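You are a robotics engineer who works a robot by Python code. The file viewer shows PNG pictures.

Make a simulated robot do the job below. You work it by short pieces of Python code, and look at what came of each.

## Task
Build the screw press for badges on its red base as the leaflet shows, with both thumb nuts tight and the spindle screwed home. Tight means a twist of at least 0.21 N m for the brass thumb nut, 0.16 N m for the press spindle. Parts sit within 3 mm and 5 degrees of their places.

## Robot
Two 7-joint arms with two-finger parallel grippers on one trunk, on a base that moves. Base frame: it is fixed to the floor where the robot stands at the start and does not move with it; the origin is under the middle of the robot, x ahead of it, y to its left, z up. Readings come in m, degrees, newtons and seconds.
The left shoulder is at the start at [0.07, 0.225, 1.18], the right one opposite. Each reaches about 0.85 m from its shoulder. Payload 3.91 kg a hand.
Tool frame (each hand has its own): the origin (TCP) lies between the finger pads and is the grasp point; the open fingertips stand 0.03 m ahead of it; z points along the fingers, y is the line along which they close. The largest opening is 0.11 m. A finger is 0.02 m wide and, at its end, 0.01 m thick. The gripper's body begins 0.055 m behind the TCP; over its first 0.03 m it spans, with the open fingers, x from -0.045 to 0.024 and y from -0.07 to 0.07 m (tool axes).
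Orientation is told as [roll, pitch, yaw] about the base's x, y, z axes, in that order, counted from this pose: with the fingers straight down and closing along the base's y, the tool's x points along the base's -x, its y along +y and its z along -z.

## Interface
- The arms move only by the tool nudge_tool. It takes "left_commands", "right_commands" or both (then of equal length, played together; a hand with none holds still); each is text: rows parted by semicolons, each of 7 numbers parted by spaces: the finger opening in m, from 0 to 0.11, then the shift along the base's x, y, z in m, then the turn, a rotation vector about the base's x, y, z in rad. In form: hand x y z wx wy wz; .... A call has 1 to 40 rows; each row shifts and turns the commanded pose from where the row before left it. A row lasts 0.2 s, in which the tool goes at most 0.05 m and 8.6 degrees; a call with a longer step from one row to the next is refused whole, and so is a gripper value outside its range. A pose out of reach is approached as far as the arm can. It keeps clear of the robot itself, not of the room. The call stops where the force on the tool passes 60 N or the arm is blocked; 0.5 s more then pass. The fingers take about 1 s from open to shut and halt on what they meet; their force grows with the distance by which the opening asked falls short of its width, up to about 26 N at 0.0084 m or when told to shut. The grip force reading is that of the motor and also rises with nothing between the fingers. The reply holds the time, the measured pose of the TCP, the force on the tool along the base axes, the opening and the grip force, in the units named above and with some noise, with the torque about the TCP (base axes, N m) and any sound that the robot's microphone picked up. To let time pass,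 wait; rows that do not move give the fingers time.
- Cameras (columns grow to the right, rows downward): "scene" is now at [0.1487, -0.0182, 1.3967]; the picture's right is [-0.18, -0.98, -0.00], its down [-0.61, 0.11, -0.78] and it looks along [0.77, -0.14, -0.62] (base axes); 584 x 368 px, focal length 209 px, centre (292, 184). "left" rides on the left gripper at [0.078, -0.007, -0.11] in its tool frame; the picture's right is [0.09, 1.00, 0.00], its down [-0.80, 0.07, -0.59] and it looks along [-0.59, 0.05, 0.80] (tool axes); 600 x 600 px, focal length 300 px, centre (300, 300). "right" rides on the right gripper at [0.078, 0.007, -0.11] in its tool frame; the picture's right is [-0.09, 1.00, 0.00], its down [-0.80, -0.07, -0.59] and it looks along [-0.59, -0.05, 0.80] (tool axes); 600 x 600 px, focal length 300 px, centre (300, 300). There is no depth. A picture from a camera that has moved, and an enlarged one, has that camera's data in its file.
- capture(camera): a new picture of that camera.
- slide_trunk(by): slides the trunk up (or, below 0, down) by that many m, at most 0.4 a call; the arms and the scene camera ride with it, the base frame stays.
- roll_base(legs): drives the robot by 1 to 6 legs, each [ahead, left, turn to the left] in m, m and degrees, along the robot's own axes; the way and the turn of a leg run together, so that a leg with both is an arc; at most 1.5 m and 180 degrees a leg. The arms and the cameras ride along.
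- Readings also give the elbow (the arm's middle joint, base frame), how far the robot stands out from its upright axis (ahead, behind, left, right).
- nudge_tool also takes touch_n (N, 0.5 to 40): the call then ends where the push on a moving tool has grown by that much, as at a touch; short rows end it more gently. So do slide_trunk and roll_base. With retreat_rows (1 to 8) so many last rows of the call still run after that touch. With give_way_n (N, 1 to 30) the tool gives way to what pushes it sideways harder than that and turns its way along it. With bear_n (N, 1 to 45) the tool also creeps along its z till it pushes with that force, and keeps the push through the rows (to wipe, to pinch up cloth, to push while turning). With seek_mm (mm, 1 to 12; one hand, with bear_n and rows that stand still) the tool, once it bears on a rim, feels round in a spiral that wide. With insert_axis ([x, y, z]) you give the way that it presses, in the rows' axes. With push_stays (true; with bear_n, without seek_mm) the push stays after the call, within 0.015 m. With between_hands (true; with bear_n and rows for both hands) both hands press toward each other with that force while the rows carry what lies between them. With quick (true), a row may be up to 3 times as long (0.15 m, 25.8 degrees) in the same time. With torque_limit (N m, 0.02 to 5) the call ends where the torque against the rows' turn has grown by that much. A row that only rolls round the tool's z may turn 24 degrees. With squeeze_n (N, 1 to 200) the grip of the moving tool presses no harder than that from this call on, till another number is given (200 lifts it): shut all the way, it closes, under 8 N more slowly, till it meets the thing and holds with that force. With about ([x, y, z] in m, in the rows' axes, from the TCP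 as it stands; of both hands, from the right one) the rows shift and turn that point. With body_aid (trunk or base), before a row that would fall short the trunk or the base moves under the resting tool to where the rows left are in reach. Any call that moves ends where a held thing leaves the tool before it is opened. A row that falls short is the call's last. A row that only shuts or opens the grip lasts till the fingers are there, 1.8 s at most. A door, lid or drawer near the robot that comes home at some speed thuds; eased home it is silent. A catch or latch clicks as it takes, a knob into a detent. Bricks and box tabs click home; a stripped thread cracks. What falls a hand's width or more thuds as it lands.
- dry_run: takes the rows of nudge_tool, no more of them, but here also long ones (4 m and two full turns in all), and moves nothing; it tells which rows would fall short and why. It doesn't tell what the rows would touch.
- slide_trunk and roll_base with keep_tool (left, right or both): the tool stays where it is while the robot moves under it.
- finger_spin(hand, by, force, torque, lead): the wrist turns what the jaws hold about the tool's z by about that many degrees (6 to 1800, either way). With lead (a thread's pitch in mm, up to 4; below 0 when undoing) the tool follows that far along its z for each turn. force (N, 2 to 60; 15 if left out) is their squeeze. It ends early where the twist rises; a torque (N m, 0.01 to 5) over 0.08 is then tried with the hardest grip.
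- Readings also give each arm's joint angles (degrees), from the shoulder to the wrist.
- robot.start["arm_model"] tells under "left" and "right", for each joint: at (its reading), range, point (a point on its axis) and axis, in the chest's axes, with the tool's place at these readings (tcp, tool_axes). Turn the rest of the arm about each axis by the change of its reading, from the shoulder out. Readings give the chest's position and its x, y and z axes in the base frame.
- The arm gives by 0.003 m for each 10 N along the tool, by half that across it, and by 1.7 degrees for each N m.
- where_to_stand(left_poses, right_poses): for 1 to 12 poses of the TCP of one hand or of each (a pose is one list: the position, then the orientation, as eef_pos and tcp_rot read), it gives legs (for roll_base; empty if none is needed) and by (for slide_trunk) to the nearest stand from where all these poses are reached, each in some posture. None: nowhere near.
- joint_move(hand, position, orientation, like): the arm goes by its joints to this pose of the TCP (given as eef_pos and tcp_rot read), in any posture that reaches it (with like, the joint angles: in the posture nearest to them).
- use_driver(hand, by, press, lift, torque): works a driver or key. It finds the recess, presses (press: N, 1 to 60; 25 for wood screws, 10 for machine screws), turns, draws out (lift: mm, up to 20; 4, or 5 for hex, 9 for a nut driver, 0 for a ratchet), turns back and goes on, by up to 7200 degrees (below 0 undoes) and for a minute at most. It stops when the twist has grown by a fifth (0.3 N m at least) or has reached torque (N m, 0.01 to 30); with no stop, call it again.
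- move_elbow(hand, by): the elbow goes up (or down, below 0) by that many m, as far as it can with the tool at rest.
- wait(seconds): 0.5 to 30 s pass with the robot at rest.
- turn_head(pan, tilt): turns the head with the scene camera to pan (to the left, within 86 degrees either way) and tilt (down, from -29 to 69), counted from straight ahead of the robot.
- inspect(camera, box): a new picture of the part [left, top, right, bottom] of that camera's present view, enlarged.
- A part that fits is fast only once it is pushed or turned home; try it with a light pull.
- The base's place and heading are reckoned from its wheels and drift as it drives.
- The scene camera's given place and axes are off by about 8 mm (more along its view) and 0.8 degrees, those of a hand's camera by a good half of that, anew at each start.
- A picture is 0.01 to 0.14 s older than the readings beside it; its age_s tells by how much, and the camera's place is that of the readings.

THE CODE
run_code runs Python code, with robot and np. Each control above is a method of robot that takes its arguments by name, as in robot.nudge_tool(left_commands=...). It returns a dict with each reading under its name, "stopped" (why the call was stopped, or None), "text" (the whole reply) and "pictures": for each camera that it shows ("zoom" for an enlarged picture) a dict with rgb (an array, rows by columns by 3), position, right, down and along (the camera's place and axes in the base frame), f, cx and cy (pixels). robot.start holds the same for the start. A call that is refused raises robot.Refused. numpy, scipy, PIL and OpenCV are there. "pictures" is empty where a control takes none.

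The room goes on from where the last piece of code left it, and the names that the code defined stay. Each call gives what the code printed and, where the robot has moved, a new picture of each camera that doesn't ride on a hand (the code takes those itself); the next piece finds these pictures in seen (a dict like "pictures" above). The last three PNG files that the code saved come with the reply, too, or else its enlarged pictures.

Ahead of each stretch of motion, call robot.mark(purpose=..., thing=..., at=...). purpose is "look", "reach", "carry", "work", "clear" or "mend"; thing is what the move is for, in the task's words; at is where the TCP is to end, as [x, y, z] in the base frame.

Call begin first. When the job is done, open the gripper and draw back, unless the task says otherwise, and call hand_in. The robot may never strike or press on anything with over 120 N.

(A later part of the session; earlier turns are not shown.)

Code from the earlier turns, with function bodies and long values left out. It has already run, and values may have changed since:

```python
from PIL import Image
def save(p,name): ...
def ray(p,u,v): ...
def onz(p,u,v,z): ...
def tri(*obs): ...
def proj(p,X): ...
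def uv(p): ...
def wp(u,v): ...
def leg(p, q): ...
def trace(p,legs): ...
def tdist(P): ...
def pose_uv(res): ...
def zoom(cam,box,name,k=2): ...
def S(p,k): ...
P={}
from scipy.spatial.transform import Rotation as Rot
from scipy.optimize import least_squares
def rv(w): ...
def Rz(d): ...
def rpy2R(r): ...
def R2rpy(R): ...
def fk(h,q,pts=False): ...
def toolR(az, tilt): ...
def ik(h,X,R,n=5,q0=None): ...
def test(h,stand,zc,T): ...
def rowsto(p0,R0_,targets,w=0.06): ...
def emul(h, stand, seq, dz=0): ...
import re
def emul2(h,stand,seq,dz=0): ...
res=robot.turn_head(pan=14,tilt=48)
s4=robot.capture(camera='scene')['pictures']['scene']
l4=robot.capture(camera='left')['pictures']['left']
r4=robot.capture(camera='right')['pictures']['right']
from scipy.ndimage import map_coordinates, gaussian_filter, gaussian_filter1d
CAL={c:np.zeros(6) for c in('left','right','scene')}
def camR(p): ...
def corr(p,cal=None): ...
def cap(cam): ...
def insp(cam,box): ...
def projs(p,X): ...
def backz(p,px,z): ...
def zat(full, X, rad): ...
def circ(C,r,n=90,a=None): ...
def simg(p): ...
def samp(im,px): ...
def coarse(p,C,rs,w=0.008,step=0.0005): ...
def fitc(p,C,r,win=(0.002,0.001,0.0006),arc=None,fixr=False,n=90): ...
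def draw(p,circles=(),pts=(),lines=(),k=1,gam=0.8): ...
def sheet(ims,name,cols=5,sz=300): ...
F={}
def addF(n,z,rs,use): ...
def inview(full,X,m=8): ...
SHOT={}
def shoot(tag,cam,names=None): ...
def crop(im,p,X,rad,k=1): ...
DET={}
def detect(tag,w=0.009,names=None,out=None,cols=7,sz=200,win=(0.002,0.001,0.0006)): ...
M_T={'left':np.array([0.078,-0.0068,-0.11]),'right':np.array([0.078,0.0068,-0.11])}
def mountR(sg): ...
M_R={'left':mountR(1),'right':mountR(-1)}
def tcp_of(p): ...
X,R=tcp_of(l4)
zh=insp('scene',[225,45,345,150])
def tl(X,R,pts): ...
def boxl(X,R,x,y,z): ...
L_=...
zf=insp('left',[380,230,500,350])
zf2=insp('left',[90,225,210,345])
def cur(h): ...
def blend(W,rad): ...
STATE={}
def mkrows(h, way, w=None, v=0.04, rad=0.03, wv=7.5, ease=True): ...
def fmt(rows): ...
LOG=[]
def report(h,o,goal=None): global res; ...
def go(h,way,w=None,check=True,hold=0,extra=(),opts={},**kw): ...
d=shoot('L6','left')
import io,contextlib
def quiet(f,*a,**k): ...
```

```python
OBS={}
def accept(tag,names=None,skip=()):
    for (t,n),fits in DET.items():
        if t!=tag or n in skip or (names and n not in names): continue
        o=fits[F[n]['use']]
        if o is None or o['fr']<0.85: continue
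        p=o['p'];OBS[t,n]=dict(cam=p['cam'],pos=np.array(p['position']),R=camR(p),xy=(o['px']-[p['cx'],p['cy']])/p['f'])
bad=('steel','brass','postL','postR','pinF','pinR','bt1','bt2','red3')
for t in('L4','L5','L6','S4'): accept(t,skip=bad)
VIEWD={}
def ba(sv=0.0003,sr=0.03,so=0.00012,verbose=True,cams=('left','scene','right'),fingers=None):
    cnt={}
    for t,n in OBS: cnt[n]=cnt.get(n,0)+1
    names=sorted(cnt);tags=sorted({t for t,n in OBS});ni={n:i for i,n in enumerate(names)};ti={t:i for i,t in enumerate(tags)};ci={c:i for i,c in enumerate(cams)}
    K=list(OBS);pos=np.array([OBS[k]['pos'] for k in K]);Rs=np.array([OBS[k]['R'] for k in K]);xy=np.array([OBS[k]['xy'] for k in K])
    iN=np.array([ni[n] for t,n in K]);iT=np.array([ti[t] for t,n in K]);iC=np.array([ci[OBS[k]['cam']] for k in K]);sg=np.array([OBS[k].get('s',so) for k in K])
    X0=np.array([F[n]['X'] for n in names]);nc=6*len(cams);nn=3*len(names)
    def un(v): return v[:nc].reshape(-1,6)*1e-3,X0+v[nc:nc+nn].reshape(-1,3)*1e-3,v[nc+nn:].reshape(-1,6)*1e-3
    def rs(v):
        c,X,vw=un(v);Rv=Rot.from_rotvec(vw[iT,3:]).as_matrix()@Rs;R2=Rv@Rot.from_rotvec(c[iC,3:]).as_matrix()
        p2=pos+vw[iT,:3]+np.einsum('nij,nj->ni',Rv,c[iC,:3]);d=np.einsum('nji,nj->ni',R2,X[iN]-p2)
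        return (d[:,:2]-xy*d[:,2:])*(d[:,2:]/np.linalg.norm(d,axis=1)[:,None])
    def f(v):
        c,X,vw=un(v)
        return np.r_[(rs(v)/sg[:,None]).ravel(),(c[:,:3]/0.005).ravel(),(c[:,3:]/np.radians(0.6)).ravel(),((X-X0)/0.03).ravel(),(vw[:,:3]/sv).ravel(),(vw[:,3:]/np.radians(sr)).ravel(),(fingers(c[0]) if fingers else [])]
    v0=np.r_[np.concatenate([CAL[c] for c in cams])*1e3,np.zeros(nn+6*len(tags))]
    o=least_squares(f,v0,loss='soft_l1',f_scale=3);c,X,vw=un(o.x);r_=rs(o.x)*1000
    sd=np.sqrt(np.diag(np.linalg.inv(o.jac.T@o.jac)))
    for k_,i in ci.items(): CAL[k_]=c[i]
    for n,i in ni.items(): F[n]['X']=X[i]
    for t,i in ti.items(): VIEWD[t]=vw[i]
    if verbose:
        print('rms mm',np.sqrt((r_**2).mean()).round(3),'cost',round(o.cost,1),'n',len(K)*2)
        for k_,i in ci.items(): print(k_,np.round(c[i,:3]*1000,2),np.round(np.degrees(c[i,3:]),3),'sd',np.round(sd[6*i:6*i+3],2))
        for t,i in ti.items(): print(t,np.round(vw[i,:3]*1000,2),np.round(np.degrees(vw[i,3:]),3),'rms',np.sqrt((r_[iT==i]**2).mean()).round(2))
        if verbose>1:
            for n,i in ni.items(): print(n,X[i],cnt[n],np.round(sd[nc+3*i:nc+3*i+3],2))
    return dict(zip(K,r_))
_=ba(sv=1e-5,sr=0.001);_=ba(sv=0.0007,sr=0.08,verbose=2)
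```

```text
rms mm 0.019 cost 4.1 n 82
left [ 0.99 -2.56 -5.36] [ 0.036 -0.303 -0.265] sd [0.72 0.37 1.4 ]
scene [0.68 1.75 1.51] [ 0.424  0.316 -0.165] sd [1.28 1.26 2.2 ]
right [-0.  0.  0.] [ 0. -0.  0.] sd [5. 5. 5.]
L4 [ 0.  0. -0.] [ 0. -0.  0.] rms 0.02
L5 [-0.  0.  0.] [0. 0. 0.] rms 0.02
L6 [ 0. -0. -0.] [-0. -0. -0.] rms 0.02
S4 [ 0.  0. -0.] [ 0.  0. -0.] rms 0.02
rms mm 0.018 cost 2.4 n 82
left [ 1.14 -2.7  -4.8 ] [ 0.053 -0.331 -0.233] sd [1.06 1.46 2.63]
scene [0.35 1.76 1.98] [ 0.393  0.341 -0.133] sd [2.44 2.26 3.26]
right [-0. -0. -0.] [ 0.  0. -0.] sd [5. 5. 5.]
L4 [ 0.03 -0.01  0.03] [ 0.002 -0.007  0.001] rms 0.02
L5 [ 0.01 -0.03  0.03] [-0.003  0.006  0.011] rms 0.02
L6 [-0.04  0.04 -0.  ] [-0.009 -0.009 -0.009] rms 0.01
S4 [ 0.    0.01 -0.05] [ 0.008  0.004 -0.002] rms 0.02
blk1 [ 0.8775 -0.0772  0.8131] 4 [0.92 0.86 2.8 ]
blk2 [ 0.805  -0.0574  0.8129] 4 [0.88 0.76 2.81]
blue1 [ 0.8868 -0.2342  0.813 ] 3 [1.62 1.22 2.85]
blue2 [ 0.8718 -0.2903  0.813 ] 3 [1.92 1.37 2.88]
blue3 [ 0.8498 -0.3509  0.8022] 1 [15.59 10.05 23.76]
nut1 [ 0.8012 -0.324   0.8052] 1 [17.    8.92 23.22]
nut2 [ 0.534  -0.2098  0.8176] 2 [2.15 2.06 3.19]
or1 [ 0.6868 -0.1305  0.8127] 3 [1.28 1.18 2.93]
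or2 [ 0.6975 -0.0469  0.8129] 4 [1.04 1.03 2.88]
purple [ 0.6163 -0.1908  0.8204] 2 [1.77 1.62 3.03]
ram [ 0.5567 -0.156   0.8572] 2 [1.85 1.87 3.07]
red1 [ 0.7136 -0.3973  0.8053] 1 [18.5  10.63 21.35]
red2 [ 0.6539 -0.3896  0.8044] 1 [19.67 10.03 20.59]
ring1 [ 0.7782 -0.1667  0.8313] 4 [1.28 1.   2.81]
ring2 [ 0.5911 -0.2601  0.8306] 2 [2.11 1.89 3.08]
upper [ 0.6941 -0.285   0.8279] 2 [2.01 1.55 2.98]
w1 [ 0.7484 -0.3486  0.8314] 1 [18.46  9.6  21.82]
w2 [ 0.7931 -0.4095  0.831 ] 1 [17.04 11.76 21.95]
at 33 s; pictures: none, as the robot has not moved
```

```python
_ba=ba
def ba(**k):
    k.setdefault('sv',3e-6);k.setdefault('sr',0.0005);k.setdefault('so',0.00003);return _ba(**k)
_=ba(verbose=0);_=ba(verbose=0);_=ba(verbose=2)
X,R=cur('left');w=0.085
L_=boxl(X,R,(-0.01,0.01),(w/2,w/2+0.01),(0,0.03))+boxl(X,R,(-0.01,0.01),(-w/2-0.01,-w/2),(0,0.03))
zf=insp('left',[350,235,450,335]);zf2=insp('left',[140,225,240,325])
Image.fromarray(np.hstack([draw(zf2,lines=L_,gam=0.6),draw(zf,lines=L_,gam=0.6)])).save('a.png')
zk=zat(SHOT['L6']['full'],(F['blk1']['X']+F['blk2']['X'])/2,0.075);Image.fromarray(draw(zk,k=1.8,gam=0.6)).save('b.png')
```

```text
rms mm 0.018 cost 16.5 n 82
left [ 1.   -2.6  -5.37] [ 0.025 -0.295 -0.285] sd [0.22 0.1  0.42]
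scene [0.71 2.04 1.6 ] [ 0.449  0.311 -0.178] sd [0.35 0.34 0.68]
right [-0.  0. -0.] [ 0.  0. -0.] sd [5. 5. 5.]
L4 [ 0. -0. -0.] [ 0. -0.  0.] rms 0.02
L5 [-0.  0.  0.] [0. 0. 0.] rms 0.02
L6 [-0. -0. -0.] [-0. -0. -0.] rms 0.01
S4 [ 0.  0. -0.] [ 0.  0. -0.] rms 0.02
blk1 [ 0.8776 -0.0772  0.8136] 4 [0.06 0.13 0.22]
blk2 [ 0.8051 -0.0575  0.8134] 4 [0.05 0.1  0.24]
blue1 [ 0.8871 -0.2342  0.8135] 3 [0.15 0.24 0.22]
blue2 [ 0.8721 -0.2903  0.8135] 3 [0.19 0.27 0.22]
blue3 [ 0.8499 -0.3511  0.8022] 1 [15.47  9.94 23.71]
nut1 [ 0.8013 -0.3242  0.8052] 1 [16.91  8.8  23.16]
nut2 [ 0.5344 -0.2102  0.8184] 2 [0.33 0.25 0.45]
or1 [ 0.687  -0.1307  0.8133] 3 [0.13 0.14 0.32]
or2 [ 0.6976 -0.0471  0.8135] 4 [0.09 0.11 0.29]
purple [ 0.6166 -0.191   0.8211] 2 [0.25 0.2  0.38]
ram [ 0.557  -0.1563  0.8579] 2 [0.3  0.22 0.43]
red1 [ 0.7137 -0.3976  0.8054] 1 [18.39 10.48 21.27]
red2 [ 0.6539 -0.39    0.8045] 1 [19.57  9.85 20.5 ]
ring1 [ 0.7784 -0.1668  0.8318] 4 [0.12 0.16 0.27]
ring2 [ 0.5915 -0.2604  0.8313] 2 [0.31 0.25 0.4 ]
upper [ 0.6945 -0.2852  0.8285] 2 [0.26 0.25 0.34]
w1 [ 0.7485 -0.3489  0.8315] 1 [18.37  9.47 21.75]
w2 [ 0.7932 -0.4098  0.8311] 1 [16.91 11.64 21.88]
at 33 s; pictures: a.png, b.png
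```

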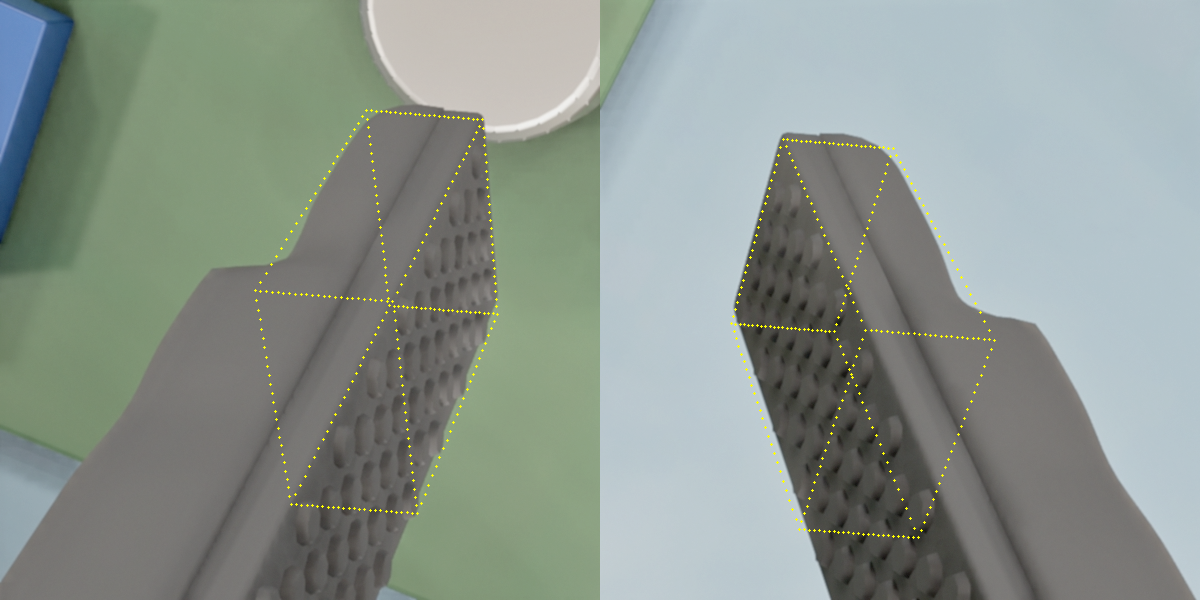

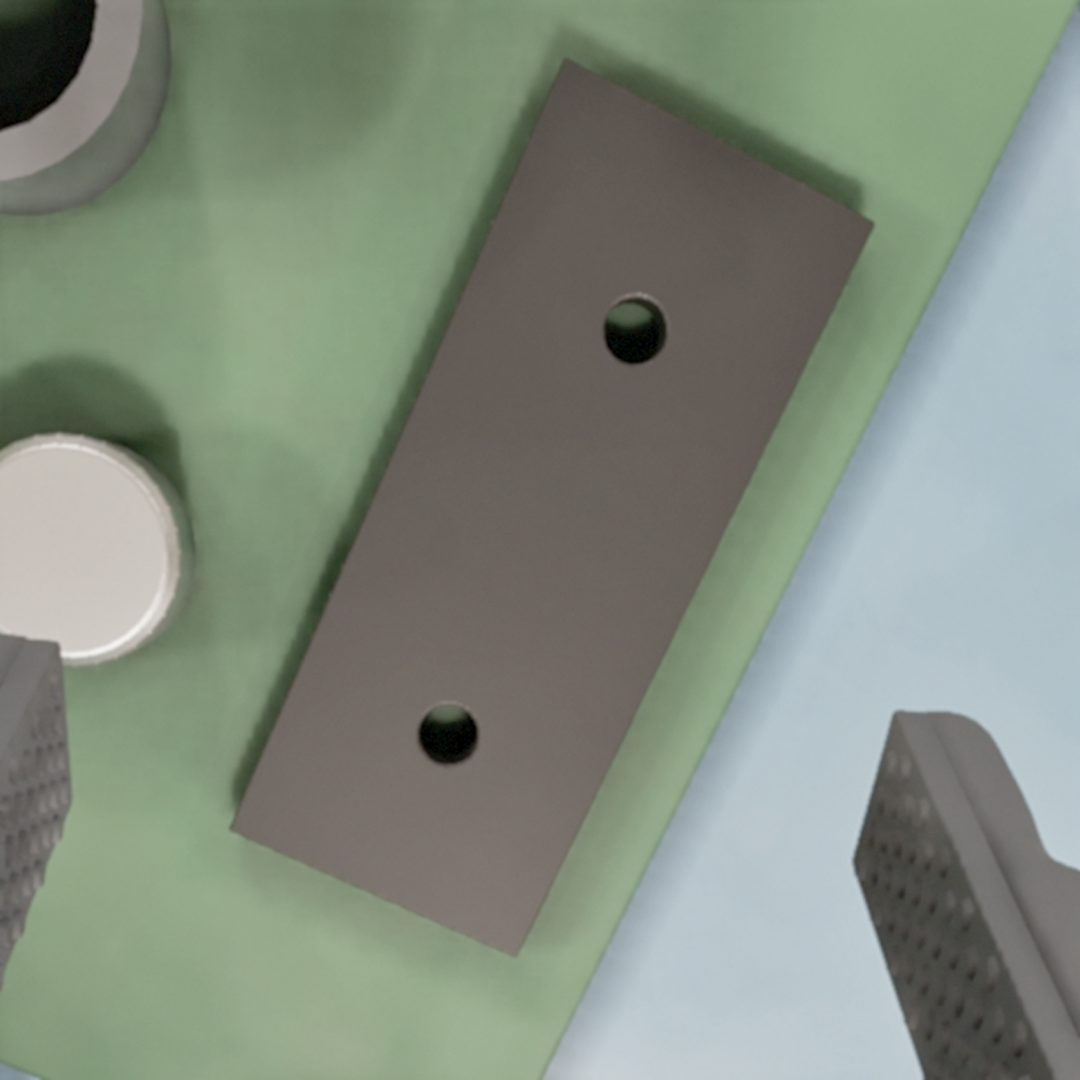

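```python
def zscan(p,C,r,z0,z1,half=60,far=False,top=3):
    q=corr(p);im=simg(p);d=q['position']-C;a0=np.arctan2(d[1],d[0])+(np.pi if far else 0);a=a0+np.radians(np.linspace(-half,half,41))
    zs=np.arange(z0,z1,0.0001);px=np.array([projs(q,circ([C[0],C[1],z],r,a=a)) for z in zs]);pr=samp(im,px)
    g=gaussian_filter1d(np.linalg.norm(np.gradient(pr,axis=0),axis=2).mean(1),1.5);i=[k for k in range(1,len(g)-1) if g[k]>g[k-1] and g[k]>=g[k+1]]
    i=sorted(i,key=lambda k:-g[k])[:top];return [(round(zs[k],4),round(g[k]*1000,1)) for k in i]
for t in('L4','L5','L6','S4'): quiet(detect,t,w=0,names=['or1','or2','ring1','ring2','upper','purple','nut2','ram','blk1','blk2','blue1','blue2'])
for (t,n),fs in DET.items():
    if n in('or1','or2','ring1','ring2','upper','purple','nut2','ram','blk1','blue1') and fs[0]: print(t,n,[round(o['r']*1000,2) for o in fs if o],zscan(SHOT[t][n],F[n]['X'],fs[0]['r'],0.795,F[n]['X'][2]-0.002,far=n[:2]=='bl'))
q=corr(S(zk,1.8));cs=backz(q,[(567,60),(874,223),(516,956),(231,828)],0.8135);print(cs,np.linalg.norm(cs-np.roll(cs,1,0),axis=1),cs.mean(0),(F['blk1']['X']+F['blk2']['X'])/2)
for n in('pinF','pinR'): F[n]['X']=np.r_[P[n][:2]+[0.0035,0.001],0.837]
for n in('postL','postR'): F[n]['X']=np.r_[P[n][:2]+[0.0035,0.001],0.967]
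ims=[]
for t in('L4','S4','R4'):
    for n in('pinF','pinR','postL','postR'):
        if n in SHOT[t]:
            p=SHOT[t][n];im=crop(draw(p,[(F[n]['X'],0.004)],k=2),p,F[n]['X'],0.018,2);ims.append(im)
sheet(ims,'a.png',4,300)
```

```text
L4 blk1 [np.float64(5.3)] [(np.float64(0.8049), np.float64(10.0))]
L4 or1 [np.float64(24.13), np.float64(5.18)] [(np.float64(0.8033), np.float64(12.0)), (np.float64(0.8104), np.float64(1.4)), (np.float64(0.8099), np.float64(1.4))]
L4 or2 [np.float64(24.14), np.float64(5.17)] [(np.float64(0.8035), np.float64(10.2)), (np.float64(0.798), np.float64(1.3)), (np.float64(0.8091), np.float64(1.2))]
L4 ring1 [np.float64(26.02), np.float64(19.17)] [(np.float64(0.8037), np.float64(5.6)), (np.float64(0.8086), np.float64(1.7)), (np.float64(0.8076), np.float64(1.7))]
L4 ring2 [np.float64(26.06), np.float64(19.15)] [(np.float64(0.8033), np.float64(6.4)), (np.float64(0.8072), np.float64(2.2)), (np.float64(0.8003), np.float64(2.0))]
L4 upper [np.float64(25.09), np.float64(6.55)] [(np.float64(0.8168), np.float64(20.6)), (np.float64(0.8104), np.float64(20.0)), (np.float64(0.8181), np.float64(19.3))]
L4 purple [np.float64(13.11), np.float64(6.48)] [(np.float64(0.8034), np.float64(11.7)), (np.float64(0.7997), np.float64(2.0)), (np.float64(0.7971), np.float64(1.7))]
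L4 ram [np.float64(15.8)] [(np.float64(0.8484), np.float64(9.0)), (np.float64(0.8304), np.float64(5.9)), (np.float64(0.8084), np.float64(5.6))]
L4 nut2 [np.float64(14.72), np.float64(4.01)] [(np.float64(0.8078), np.float64(10.0)), (np.float64(0.8049), np.float64(4.6)), (np.float64(0.7994), np.float64(1.8))]
L4 blue1 [np.float64(6.51)] [(np.float64(0.8041), np.float64(8.7)), (np.float64(0.7979), np.float64(5.4)), (np.float64(0.7994), np.float64(5.3))]
S4 blk1 [np.float64(5.42)] [(np.float64(0.804), np.float64(14.2)), (np.float64(0.7972), np.float64(4.7)), (np.float64(0.7965), np.float64(4.6))]
S4 or1 [np.float64(24.01), np.float64(5.32)] [(np.float64(0.8034), np.float64(8.6)), (np.float64(0.7983), np.float64(2.0))]
S4 or2 [np.float64(24.01), np.float64(5.31)] [(np.float64(0.8036), np.float64(8.7)), (np.float64(0.7972), np.float64(1.6)), (np.float64(0.7983), np.float64(1.6))]
S4 ring1 [np.float64(25.95), np.float64(19.3)] [(np.float64(0.8037), np.float64(5.1)), (np.float64(0.8069), np.float64(1.5)), (np.float64(0.8101), np.float64(1.2))]
S4 ring2 [np.float64(26.03), np.float64(19.23)] [(np.float64(0.8031), np.float64(3.6)), (np.float64(0.7982), np.float64(1.7)), (np.float64(0.8055), np.float64(1.4))]
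S4 upper [np.float64(25.08), np.float64(6.53)] [(np.float64(0.8107), np.float64(8.2)), (np.float64(0.8164), np.float64(7.9)), (np.float64(0.8185), np.float64(6.2))]
S4 purple [np.float64(12.95), np.float64(6.67)] [(np.float64(0.8029), np.float64(9.3)), (np.float64(0.7985), np.float64(1.4)), (np.float64(0.7969), np.float64(1.3))]
S4 ram [np.float64(15.78)] [(np.float64(0.8484), np.float64(6.5)), (np.float64(0.8077), np.float64(5.6)), (np.float64(0.8298), np.float64(5.3))]
S4 nut2 [np.float64(14.64), np.float64(4.08)] [(np.float64(0.8078), np.float64(6.1)), (np.float64(0.803), np.float64(3.5)), (np.float64(0.7968), np.float64(1.5))]
S4 blue1 [np.float64(6.63)] [(np.float64(0.8029), np.float64(7.1)), (np.float64(0.8035), np.float64(7.0)), (np.float64(0.8008), np.float64(6.1))]
L5 blk1 [np.float64(5.4)] [(np.float64(0.8044), np.float64(3.8)), (np.float64(0.7976), np.float64(1.3))]
L5 or1 [np.float64(24.06), np.float64(5.34)] [(np.float64(0.8031), np.float64(10.7)), (np.float64(0.7983), np.float64(1.4)), (np.float64(0.7973), np.float64(1.4))]
L5 or2 [np.float64(24.06), np.float64(5.29)] [(np.float64(0.8036), np.float64(10.6))]
L5 ring1 [np.float64(26.01), np.float64(19.28)] [(np.float64(0.8091), np.float64(1.1)), (np.float64(0.8085), np.float64(1.1)), (np.float64(0.8241), np.float64(0.7))]
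L6 blk1 [np.float64(5.48)] [(np.float64(0.8045), np.float64(3.9)), (np.float64(0.7983), np.float64(0.9)), (np.float64(0.7976), np.float64(0.9))]
L6 or2 [np.float64(24.05), np.float64(5.35)] [(np.float64(0.8034), np.float64(18.1))]
L6 ring1 [np.float64(25.97), np.float64(19.26)] [(np.float64(0.8034), np.float64(2.7)), (np.float64(0.8074), np.float64(2.1)), (np.float64(0.8065), np.float64(2.1))]
L6 blue1 [np.float64(6.57)] [(np.float64(0.804), np.float64(10.4)), (np.float64(0.8061), np.float64(7.4)), (np.float64(0.7981), np.float64(7.1))]
[[ 0.7667 -0.0765  0.8135]
 [ 0.7816 -0.0215  0.8135]
 [ 0.9162 -0.0579  0.8135]
 [ 0.9009 -0.1132  0.8135]] [0.1391 0.057  0.1394 0.0574] [ 0.8413 -0.0673  0.8135] [ 0.8413 -0.0673  0.8135]
at 33 s; pictures: a.png
```

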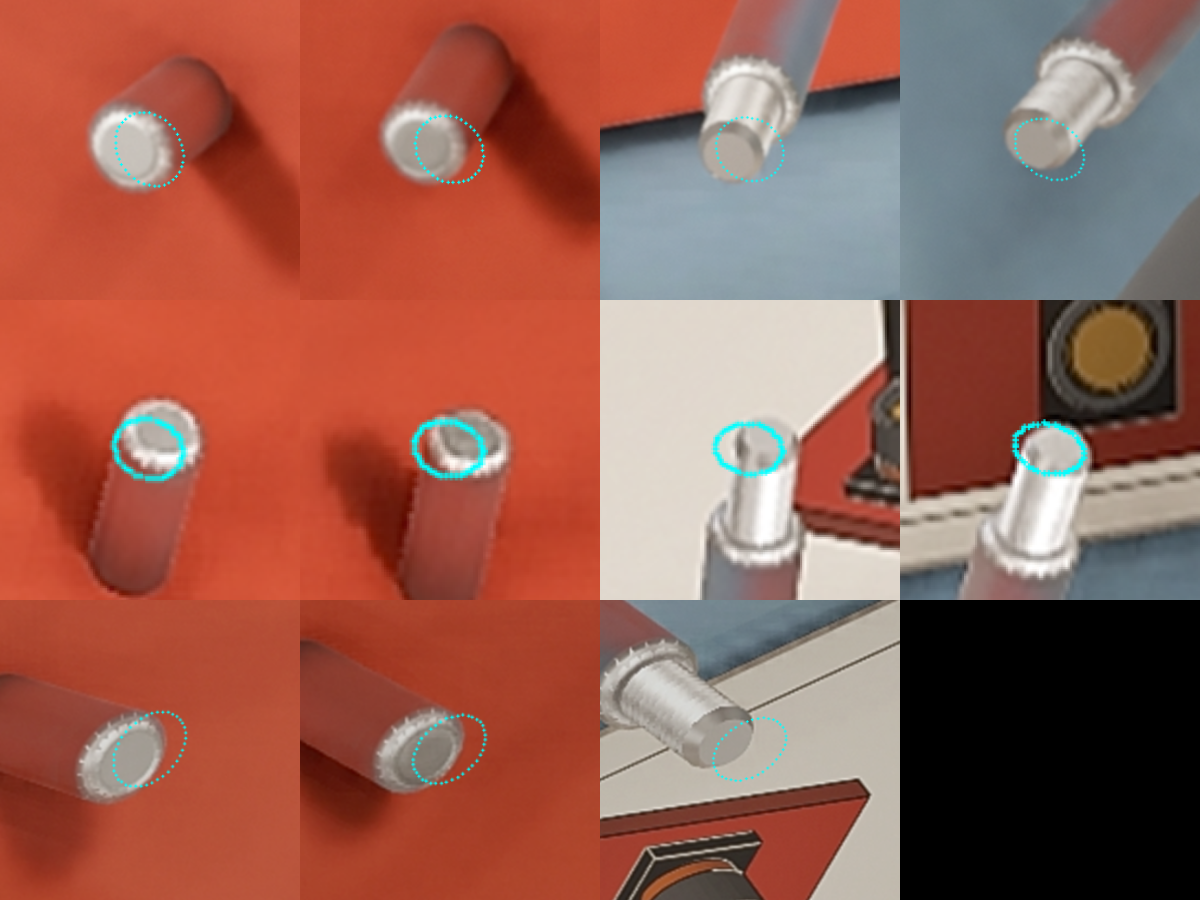

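```python
MAT=0.8035
def crop2px(p,X,rad,k,xy,sz=300):
    q=corr(p);c=projs(q,X)[0]*k;hh=int(rad*q['f']*k/((np.array(X)-q['position'])@q['along']))
    return (c+0.5+(np.array(xy)-sz/2)*2*hh/sz)/k
cl={'pinF':((132,146),(163,131)),'pinR':((122,143),(170,139)),'postL':((130,154),(166,137)),'postR':((138,145),(156,144))}
for n,(a_,b_) in cl.items():
    pa,pb=SHOT['L4'][n],SHOT['S4'][n]
    x,e=tri((corr(pa),*crop2px(pa,F[n]['X'],0.018,2,a_)),(corr(pb),*crop2px(pb,F[n]['X'],0.018,2,b_)));print(n,x,e);F[n]['X']=x
    F[n]['rs']=[0.0033 if n[:3]=='pin' else 0.0029]
pp=['pinF','pinR','postL','postR']
detect('L4',w=0,names=pp,out='a.png',sz=300,win=(0.0005,0.0004));detect('S4',w=0,names=pp,out='b.png',sz=300,win=(0.0005,0.0004))
print(np.linalg.norm(F['pinF']['X']-F['pinR']['X']),np.linalg.norm(F['postL']['X']-F['postR']['X']),(F['postL']['X']+F['postR']['X'])/2,np.linalg.norm(F['blk1']['X']-F['blk2']['X']))
for n in('pinF','pinR'): print(n,zscan(SHOT['L4'][n],F[n]['X'],0.005,0.8,0.83),zscan(SHOT['S4'][n],F[n]['X'],0.005,0.8,0.83))
```

```text
pinF [1.0095 0.1948 0.8434] [0.0003421475820206592, 0.0003421475820205663]
pinR [0.9409 0.2255 0.843 ] [0.00014549995540327342, 0.00014549995540314277]
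postL [0.9175 0.1719 0.9703] [5.3176848578191615e-05, 5.317684857825042e-05]
postR [0.9637 0.2783 0.9696] [0.00017118823869727827, 0.00017118823869713594]
L4 pinF d=[ 0.2 -0.3] r=3.53 fr=0.89
L4 pinR d=[-0.2 -0. ] r=3.14 fr=0.90
L4 postL d=[-0.2  0.3] r=2.93 fr=0.98
L4 postR d=[0.4 0.3] r=3.00 fr=0.97
S4 pinF d=[-0.4  0.1] r=3.52 fr=0.89
S4 pinR d=[-0.1  0.3] r=3.37 fr=0.98
S4 postL d=[0.  0.2] r=2.94 fr=0.96
S4 postR d=[0.1 0.2] r=3.06 fr=0.63
0.07512602011308135 0.1159959961998908 [0.9406 0.2251 0.97  ] 0.07509767194730192
pinF [(np.float64(0.814), np.float64(5.7)), (np.float64(0.8181), np.float64(2.4)), (np.float64(0.8093), np.float64(2.1))] [(np.float64(0.8132), np.float64(7.6)), (np.float64(0.8222), np.float64(1.5)), (np.float64(0.8198), np.float64(1.4))]
pinR [(np.float64(0.8129), np.float64(6.5)), (np.float64(0.8169), np.float64(2.7)), (np.float64(0.8263), np.float64(0.5))] [(np.float64(0.8126), np.float64(8.6)), (np.float64(0.8233), np.float64(1.4)), (np.float64(0.8071), np.float64(1.2))]
at 33 s; pictures: a.png, b.png
```

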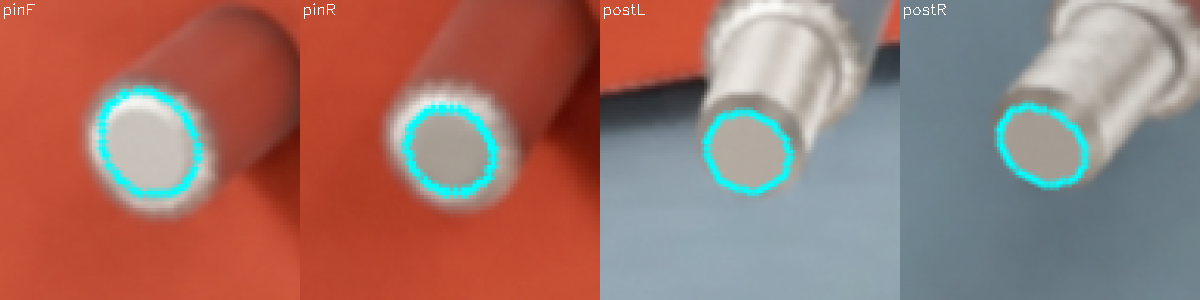

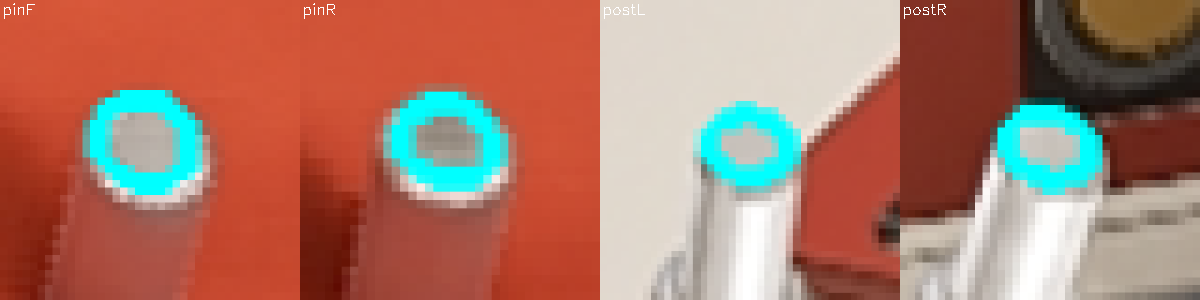

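```python
def azof(a,b): d=b-a;return np.degrees(np.arctan2(d[1],d[0]))%360
def tip2tcp(tip,az,tilt,d=0.03): return np.array(tip)-toolR(az,tilt)[:,2]*d
az=azof(F['blk1']['X'],F['blk2']['X']);c=(F['blk1']['X']+F['blk2']['X'])/2
G=tip2tcp([c[0],c[1],MAT+0.0012+0.01*np.sin(np.radians(10))],az,10);print(az,G)
robot.mark(purpose='reach',thing='black plate',at=G.tolist())
go('left',[(*(G+[0.005,0,0.06]),az,11,0.072),(*(G+[0,0,0.02]),az,10,0.072)])
d=shoot('L7','left');save(d['full'],'a.png')
quiet(detect,'L7',w=0.002);accept('L7',skip=bad);_=ba()
```

```text
164.8225252053592 [ 0.8463 -0.0687  0.836 ]
t=34.5 stop=None tcp=[ 0.8475 -0.0708  0.8588] err_mm=[ 1.19 -2.08  2.78] rot_err=[-0.21  0.2  -0.19] F=[0.4, 0.4, -0.1] T=[0.01, 0.02, -0.02] w=0.0716 g=0.1 q=[96.4, 51.8, -125.8, 102.1, -56.0, -12.2, -18.2]
    {"left joints allow a turn about the tool's z of": [160.0, -200.0]}
rms mm 0.107 cost 252.1 n 88
left [ 1.18 -4.48 -6.34] [-0.319 -0.193 -0.408] sd [0.08 0.1  0.18]
scene [1.82 3.74 2.67] [ 0.69   0.162 -0.324] sd [0.41 0.36 0.45]
right [ 0.  0. -0.] [0. 0. 0.] sd [5. 5. 5.]
L4 [ 0. -0. -0.] [-0. -0.  0.] rms 0.1
L5 [-0.  0.  0.] [ 0.  0. -0.] rms 0.09
L6 [ 0. -0.  0.] [-0. -0.  0.] rms 0.2
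L7 [-0.  0. -0.] [0. 0. 0.] rms 0.19
S4 [ 0.  0. -0.] [0. 0. 0.] rms 0.02
at 35 s; pictures: scene, a.png
```

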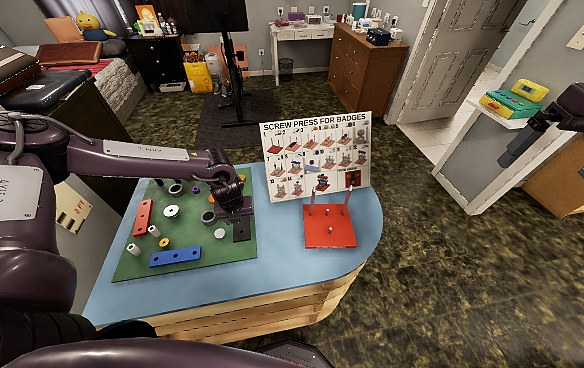

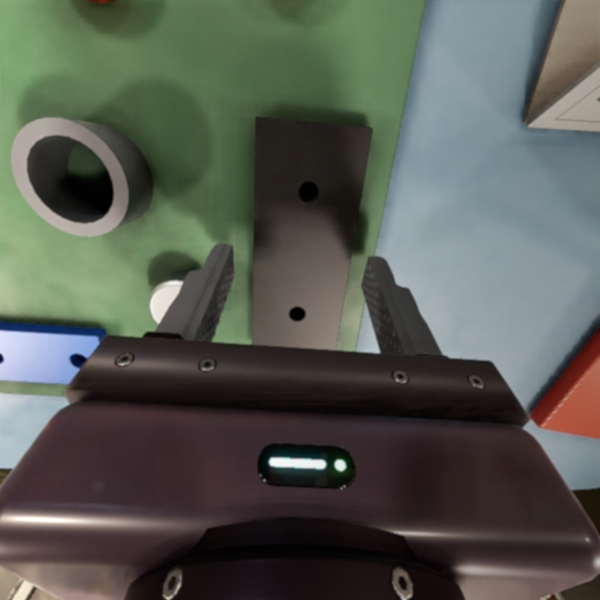

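```python
for k in [k for k in OBS if k[0]=='L7']: del OBS[k]
_=ba(verbose=0);_=ba(verbose=0)
for n,p in SHOT['L7'].items(): print(n,p['position'],p['along'],p['age_s'])
d=shoot('L7b','left')
for n,p in d.items(): print(n,p['position'],p['along'],p['age_s'])
detect('L7',w=0.002,out='a.png',sz=400);detect('L7b',w=0.002,out='b.png',sz=400)
```

```text
full [ 0.7905 -0.0616  0.9808] [ 0.438  -0.0708 -0.8961] 0.023
blk1 [ 0.7905 -0.0616  0.9808] [ 0.438  -0.0708 -0.8961] 0.023
blk2 [ 0.7905 -0.0616  0.9808] [ 0.438  -0.0708 -0.8961] 0.023
steel [ 0.7905 -0.0616  0.9808] [ 0.438  -0.0708 -0.8961] 0.023
ring1 [ 0.7905 -0.0616  0.9808] [ 0.438  -0.0708 -0.8961] 0.023
full [ 0.7905 -0.0616  0.9808] [ 0.438  -0.0708 -0.8961] 0.023
blk1 [ 0.7905 -0.0616  0.9808] [ 0.438  -0.0708 -0.8961] 0.023
blk2 [ 0.7905 -0.0616  0.9808] [ 0.438  -0.0708 -0.8961] 0.023
steel [ 0.7905 -0.0616  0.9808] [ 0.438  -0.0708 -0.8961] 0.023
ring1 [ 0.7905 -0.0616  0.9808] [ 0.438  -0.0708 -0.8961] 0.023
L7 blk1 d=[ 1.4 -0.7] r=5.43 fr=1.00
L7 blk2 d=[ 1.2 -0.6] r=5.46 fr=0.91
L7 steel d=[2.8 2.2] r=17.71 fr=0.36
L7 ring1 d=[ 0.9 -1.4] r=26.21 fr=0.99 | d=[ 0.9 -1.4] r=19.44 fr=1.00
L7b blk1 d=[ 1.4 -0.7] r=5.43 fr=1.00
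L7b blk2 d=[ 1.2 -0.6] r=5.45 fr=0.89
L7b steel d=[3.1 2.2] r=17.92 fr=0.44
L7b ring1 d=[ 0.9 -1.4] r=26.21 fr=0.99 | d=[ 0.9 -1.4] r=19.44 fr=1.00
at 35 s; pictures: a.png, b.png
```

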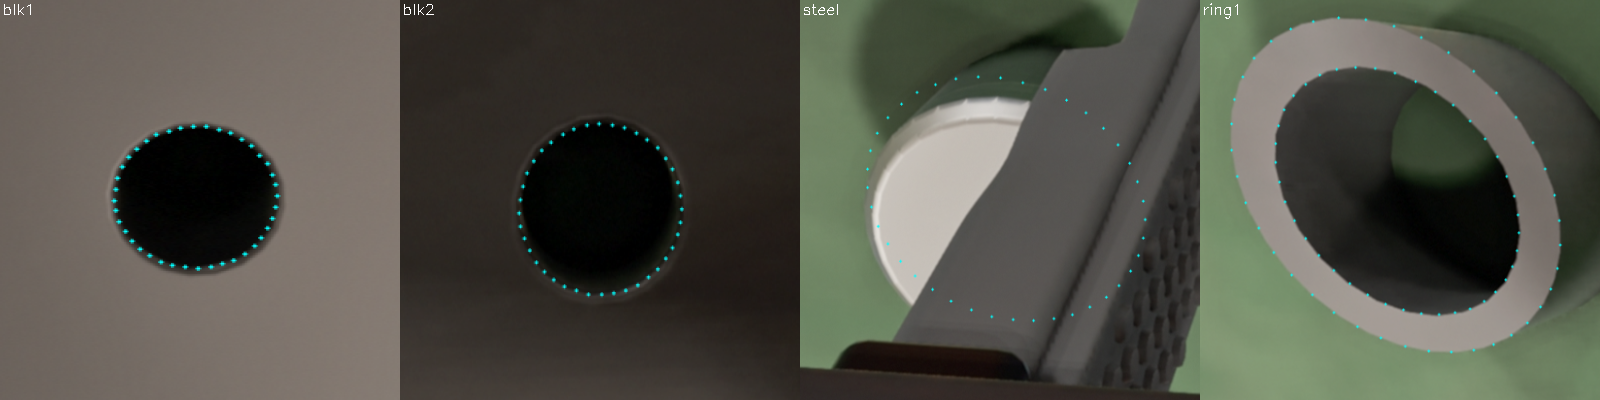

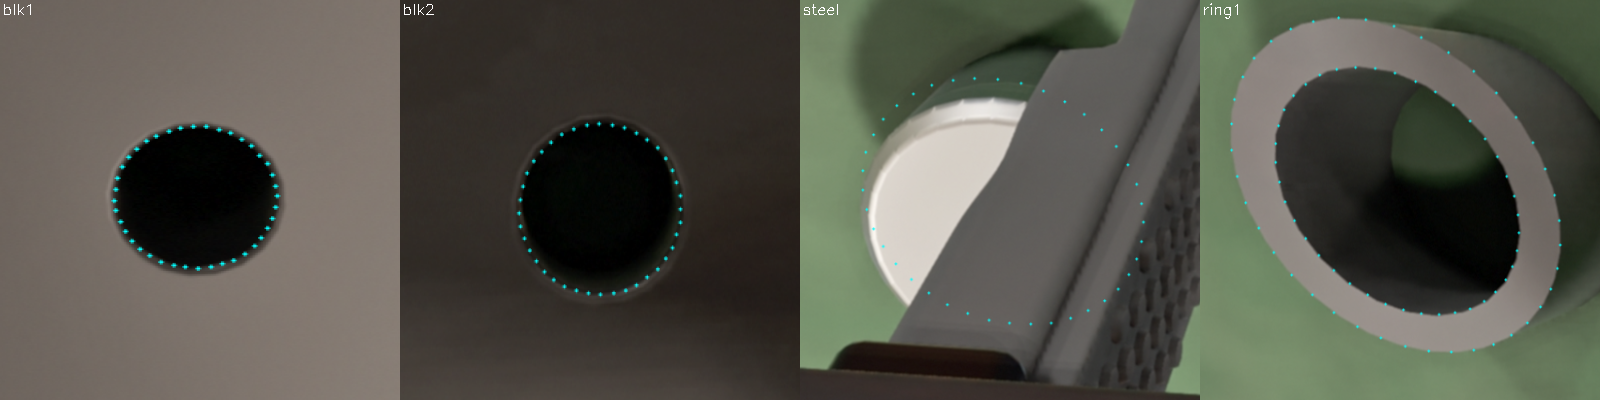

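```python
for i in range(4):
    o=robot.wait(seconds=0.5);X,R=cur('left');d=shoot('tmp','left',['blk1','ring1']);quiet(detect,'tmp',w=0.002)
    a_=DET['tmp','blk1'][0];p=a_['p']
    print(o['time_s'],X,R2rpy(R),o['left_eef_pos'],o['left_tcp_rot'],'blk1 px',(a_['px']-[p['cx'],p['cy']])/p['f']*1000,np.round((a_['C']-F['blk1']['X'])*1000,2))
for h,X,R,e,r_ in LOG: print(np.round((np.array(e)-X)*1000,1),np.round(np.degrees(Rot.from_matrix(rpy2R(r_)@R.T).as_rotvec()),2))
```

```text
35.0 [ 0.8476 -0.0706  0.859 ] [ -0.2549  10.1643 -15.3965] [0.8488, -0.0698, 0.8575] [-0.2, 10.1, -15.4] blk1 px [-10.0927  46.2383] [ 1.43 -0.68  0.  ]
35.5 [ 0.8476 -0.0706  0.859 ] [ -0.2565  10.1651 -15.3904] [0.8488, -0.0698, 0.8575] [-0.2, 10.0, -15.4] blk1 px [-10.0145  46.3767] [ 1.46 -0.67  0.  ]
36.0 [ 0.8476 -0.0707  0.8589] [ -0.2572  10.161  -15.3885] [0.8488, -0.0698, 0.8575] [-0.2, 10.0, -15.4] blk1 px [-9.9146 46.3382] [ 1.42 -0.74  0.  ]
36.5 [ 0.8476 -0.0707  0.8589] [ -0.2572  10.161  -15.3885] [0.8488, -0.0698, 0.8575] [-0.2, 10.0, -15.4] blk1 px [-9.8833 46.3719] [ 1.43 -0.73  0.  ]
[ 1.6 -1.   1.1] [-0.1   0.14 -0.09]
[-0.1  0.3  0.7] [-0.04  0.19 -0.02]
[ 1.3  0.9 -1.5] [ 0.02 -0.14 -0.1 ]
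at 37 s; pictures: scene, 270_zoom.png, 274_zoom.png, 275_zoom.png
```

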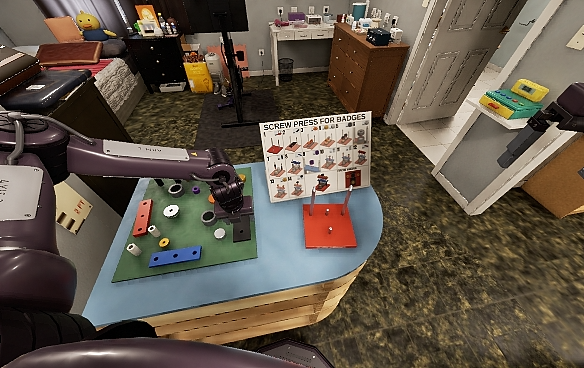

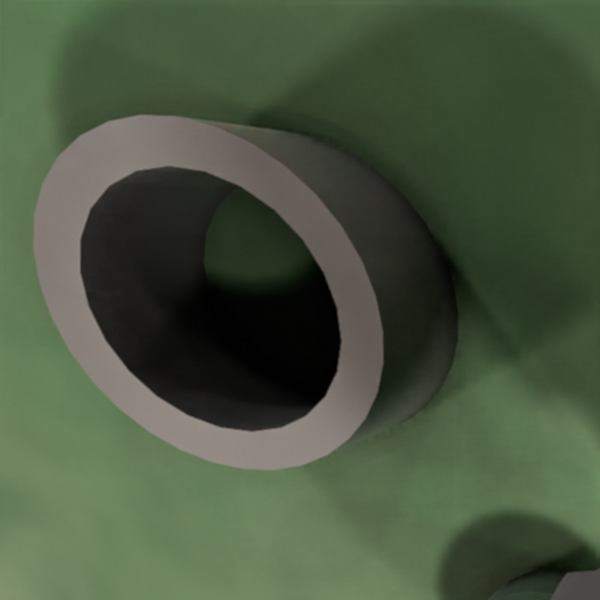

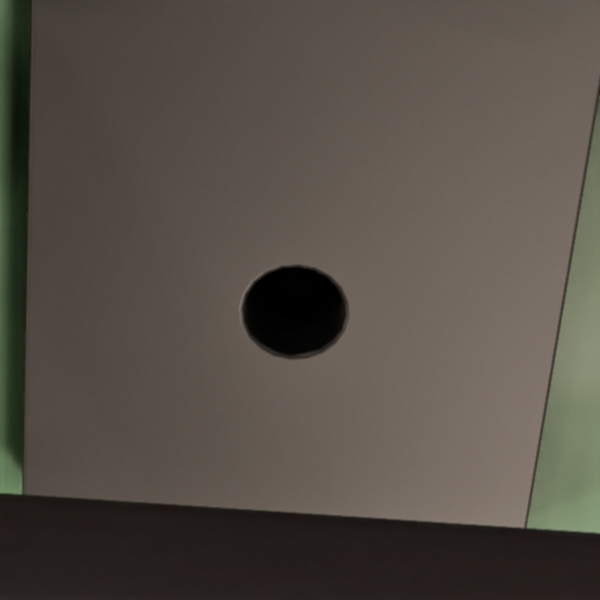

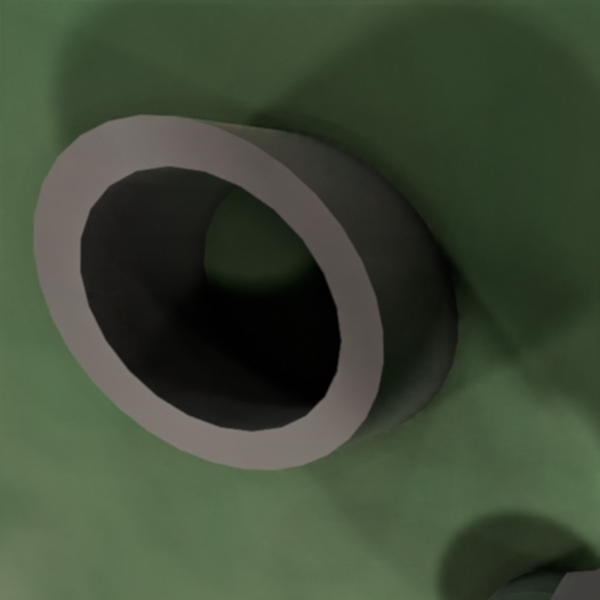

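```python
d=shoot('S7','scene',['blk1','or1','blue1','blue2','upper','purple','ring2','pinF','nut2']);detect('S7',w=0.002)
print(s4['position'],d['full']['position'],s4['along'],d['full']['along'])
print(o['robot x, y, heading'],o['chest position'],o['chest axes'])
print(r4['position'],cap('right')['position'],o['right_eef_pos'])
```

```text
S7 blk1 d=[ 0.2 -0. ] r=5.41 fr=0.99
S7 or1 d=[-0.1 -0.6] r=23.58 fr=0.76 | d=[ 0.1 -1.8] r=4.37 fr=0.71
S7 blue1 d=[0. 0.] r=6.58 fr=1.00
S7 blue2 d=[ 0. -0.] r=6.57 fr=1.00
S7 upper d=[ 0.3 -0. ] r=25.03 fr=1.00 | d=[ 0.2 -0.1] r=6.59 fr=1.00
S7 purple d=[ 0.2 -0.1] r=12.95 fr=0.99 | d=[0. 0.] r=6.51 fr=1.00
S7 ring2 d=[ 0.2 -0.1] r=26.02 fr=0.98 | d=[ 0.1 -0.1] r=19.17 fr=1.00
S7 pinF d=[0.3 0.1] r=4.49 fr=0.99
S7 nut2 d=[2.4 0.7] r=15.48 fr=0.67 | d=[ 2.  -1.3] r=4.65 fr=0.80
[ 1.2775 -0.0765  1.461 ] [ 1.2767 -0.0776  1.46  ] [-0.6038  0.2818 -0.7457] [-0.6034  0.2822 -0.7459]
[1.3937, -0.1546, 140.8] [1.3934, -0.1459, 1.2585] [[-0.7751, 0.6319, -0.004], [-0.6319, -0.7751, -0.0001], [-0.0032, 0.0024, 1.0]]
[1.2866 0.3623 1.3544] [1.2858 0.3619 1.3544] [1.23, 0.4165, 1.2443]
at 37 s; pictures: 284_zoom.png, 285_zoom.png, 286_zoom.png
```

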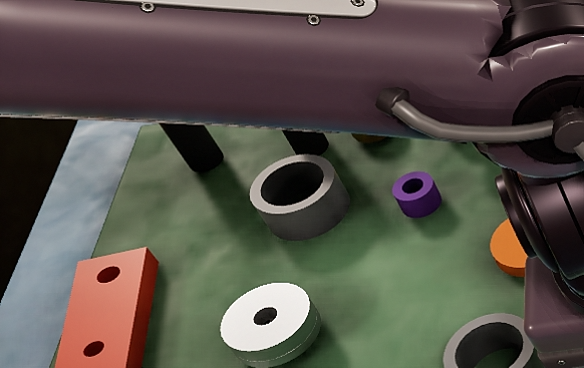

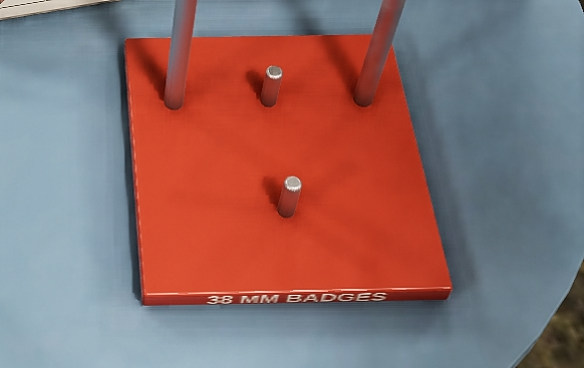

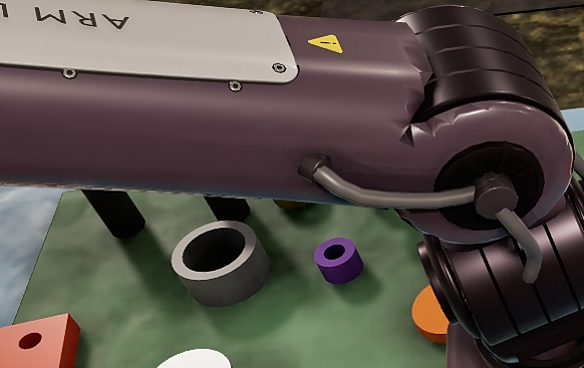

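```python
def corr(p,cal=None):
    d=CAL[p['cam']] if cal is None else cal;R=camR(p);q=dict(p);pos=np.array(p['position'])
    if 'fix' in p: R=rv(p['fix'][3:])@R;pos=pos+p['fix'][:3]
    q['position']=pos+R@d[:3];q['right'],q['down'],q['along']=(R@rv(d[3:])).T;return q
def localize(pics,items,sv=0.001,sr=0.05,verbose=True):
    # items: (fit, X, r or None, sigma)
    def f(v):
        out=[]
        for o,X,r,sg in items:
            p=dict(o['p']);p['fix']=v*1e-3;q=corr(p);Y=backz(q,o['px'],X[2])[0];out+=list((Y-X)[:2]/sg)
            if r: 
                q0=o['q'];k=(q['position'][2]-X[2])/(q0['position'][2]-o['C'][2]);out.append((o['r']*k-r)/0.00006)
        return np.r_[out,v[:3]*1e-3/sv,v[3:]*1e-3/np.radians(sr)]
    o=least_squares(f,np.zeros(6),loss='soft_l1',f_scale=2);fx=o.x*1e-3
    for p in pics: p['fix']=fx
    if verbose: print('fix mm',np.round(fx[:3]*1000,2),'deg',np.round(np.degrees(fx[3:]),3),'res',np.round(o.fun[:-6],1))
    return fx
_fitc=fitc
def fitc(p,*a,**k):
    o=_fitc(p,*a,**k)
    if o: o['q']=corr(p)
    return o
quiet(detect,'L7b',w=0.002)
it=[(DET['L7b','blk1'][0],F['blk1']['X'],None,5e-5),(DET['L7b','blk2'][0],F['blk2']['X'],None,5e-5),(DET['L7b','ring1'][0],F['ring1']['X'],0.026,5e-5)]
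fx=localize([],it,sr=0.001);fx=localize([],it,sr=0.1);fx=localize([],it)
quiet(detect,'L7b',w=0.002);accept('L7b',skip=bad)
import copy
CAL0=copy.deepcopy(CAL);FX0={n:F[n]['X'].copy() for n in F}
_=ba(sv=0.0007,sr=0.001);_=ba(sv=0.0007,sr=0.08)
CAL.update(copy.deepcopy(CAL0))
for n in F: F[n]['X']=FX0[n].copy()
```

```text
fix mm [-0.96  0.61 -1.01] deg [ 0. -0.  0.] res [-2.4  0.2  2.8  0.7 -0.1 -1.   0.6]
fix mm [-1.44  0.34 -0.98] deg [ 0.077 -0.14   0.049] res [-1.   0.3  1.6  0.1 -0.3 -0.5  0.6]
fix mm [-1.14  0.51 -1.  ] deg [ 0.029 -0.055  0.015] res [-1.7  0.2  2.5  0.5 -0.2 -0.7  0.6]
rms mm 0.022 cost 25.8 n 88
left [ 1.17 -3.1  -5.55] [ 0.025 -0.393 -0.045] sd [0.53 1.22 2.1 ]
scene [-1.12  2.46  1.81] [0.46  0.444 0.045] sd [1.52 1.57 2.49]
right [0. 0. 0.] [0. 0. 0.] sd [5. 5. 5.]
L4 [-0.08 -0.25 -0.18] [ 0. -0.  0.] rms 0.02
L5 [0.25 0.19 0.26] [-0.  0. -0.] rms 0.02
L6 [ 0.31 -0.16  0.34] [-0.  0. -0.] rms 0.02
L7b [-0.48  0.24 -0.36] [ 0. -0.  0.] rms 0.04
S4 [ 0.   -0.03 -0.06] [ 0.  0. -0.] rms 0.02
rms mm 0.019 cost 20.9 n 88
left [ 0.89 -2.91 -5.98] [ 0.024 -0.348 -0.054] sd [0.62 1.27 2.21]
scene [-0.82  2.39  1.26] [0.46  0.412 0.051] sd [1.85 1.69 2.56]
right [-0. -0. -0.] [ 0. -0. -0.] sd [5. 5. 5.]
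L4 [-0.1  -0.32 -0.15] [ 0.008 -0.006 -0.019] rms 0.02
L5 [0.36 0.2  0.23] [-0.011  0.009 -0.024] rms 0.02
L6 [0.37 0.09 0.32] [-0.065  0.021 -0.008] rms 0.02
L7b [-0.66  0.04 -0.35] [ 0.054 -0.057  0.063] rms 0.02
S4 [ 0.01 -0.02 -0.05] [ 0.008  0.005 -0.005] rms 0.02
at 37 s; pictures: none, as the robot has not moved
```

```python
OFF={'left':np.zeros(6),'right':np.zeros(6)}
def cur(h):
    X,R=tcp_of(cap(h));return X+OFF[h][:3],rv(OFF[h][3:])@R
_report=report
def report(h,o,goal=None):
    OFF[h]=np.zeros(6);_report(h,o,goal)
OFF['left']=fx.copy()
G[2]+=0.0005
go('left',[(*(G+[0,0,0.01]),az,10,0.072),(*G,az,10,0.072)],v=0.015,rad=0.005)
d=shoot('L8','left',['blk1','blk2','ring1']);quiet(detect,'L8',w=0.003)
it=[(DET['L8','blk1'][0],F['blk1']['X'],None,1e-4),(DET['L8','blk2'][0],F['blk2']['X'],None,1e-4)]+([(DET['L8','ring1'][0],F['ring1']['X'],0.026,1e-4)] if ('L8','ring1') in DET else [])
fx=localize([],it);print(cur('left')[0]+fx[:3]-G);save(d['full'],'a.png')
```

```text
t=37.7 stop=None tcp=[ 0.8473 -0.0678  0.8397] err_mm=[0.95 0.91 3.27] rot_err=[0.09 0.17 0.45] F=[-0.2, -0.6, 7.9] T=[-0.16, 0.0, 0.08] w=0.0716 g=0.2 q=[91.6, 51.2, -122.9, 99.4, -55.0, -13.6, -19.4]
    {"left joints allow a turn about the tool's z of": [160.0, -200.0]}
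Traceback (most recent call last):
  File "code37", line 12, in <module>
    it=[(DET['L8','blk1'][0],F['blk1']['X'],None,1e-4),(DET['L8','blk2'][0],F['blk2']['X'],None,1e-4)]+([(DET['L8','ring1'][0],F['ring1']['X'],0.026,1e-4)] if ('L8','ring1') in DET else [])
         ~~~^^^^^^^^^^^^^
KeyError: ('L8', 'blk1')
at 38 s; pictures: scene, 293_zoom.png, 294_zoom.png
```

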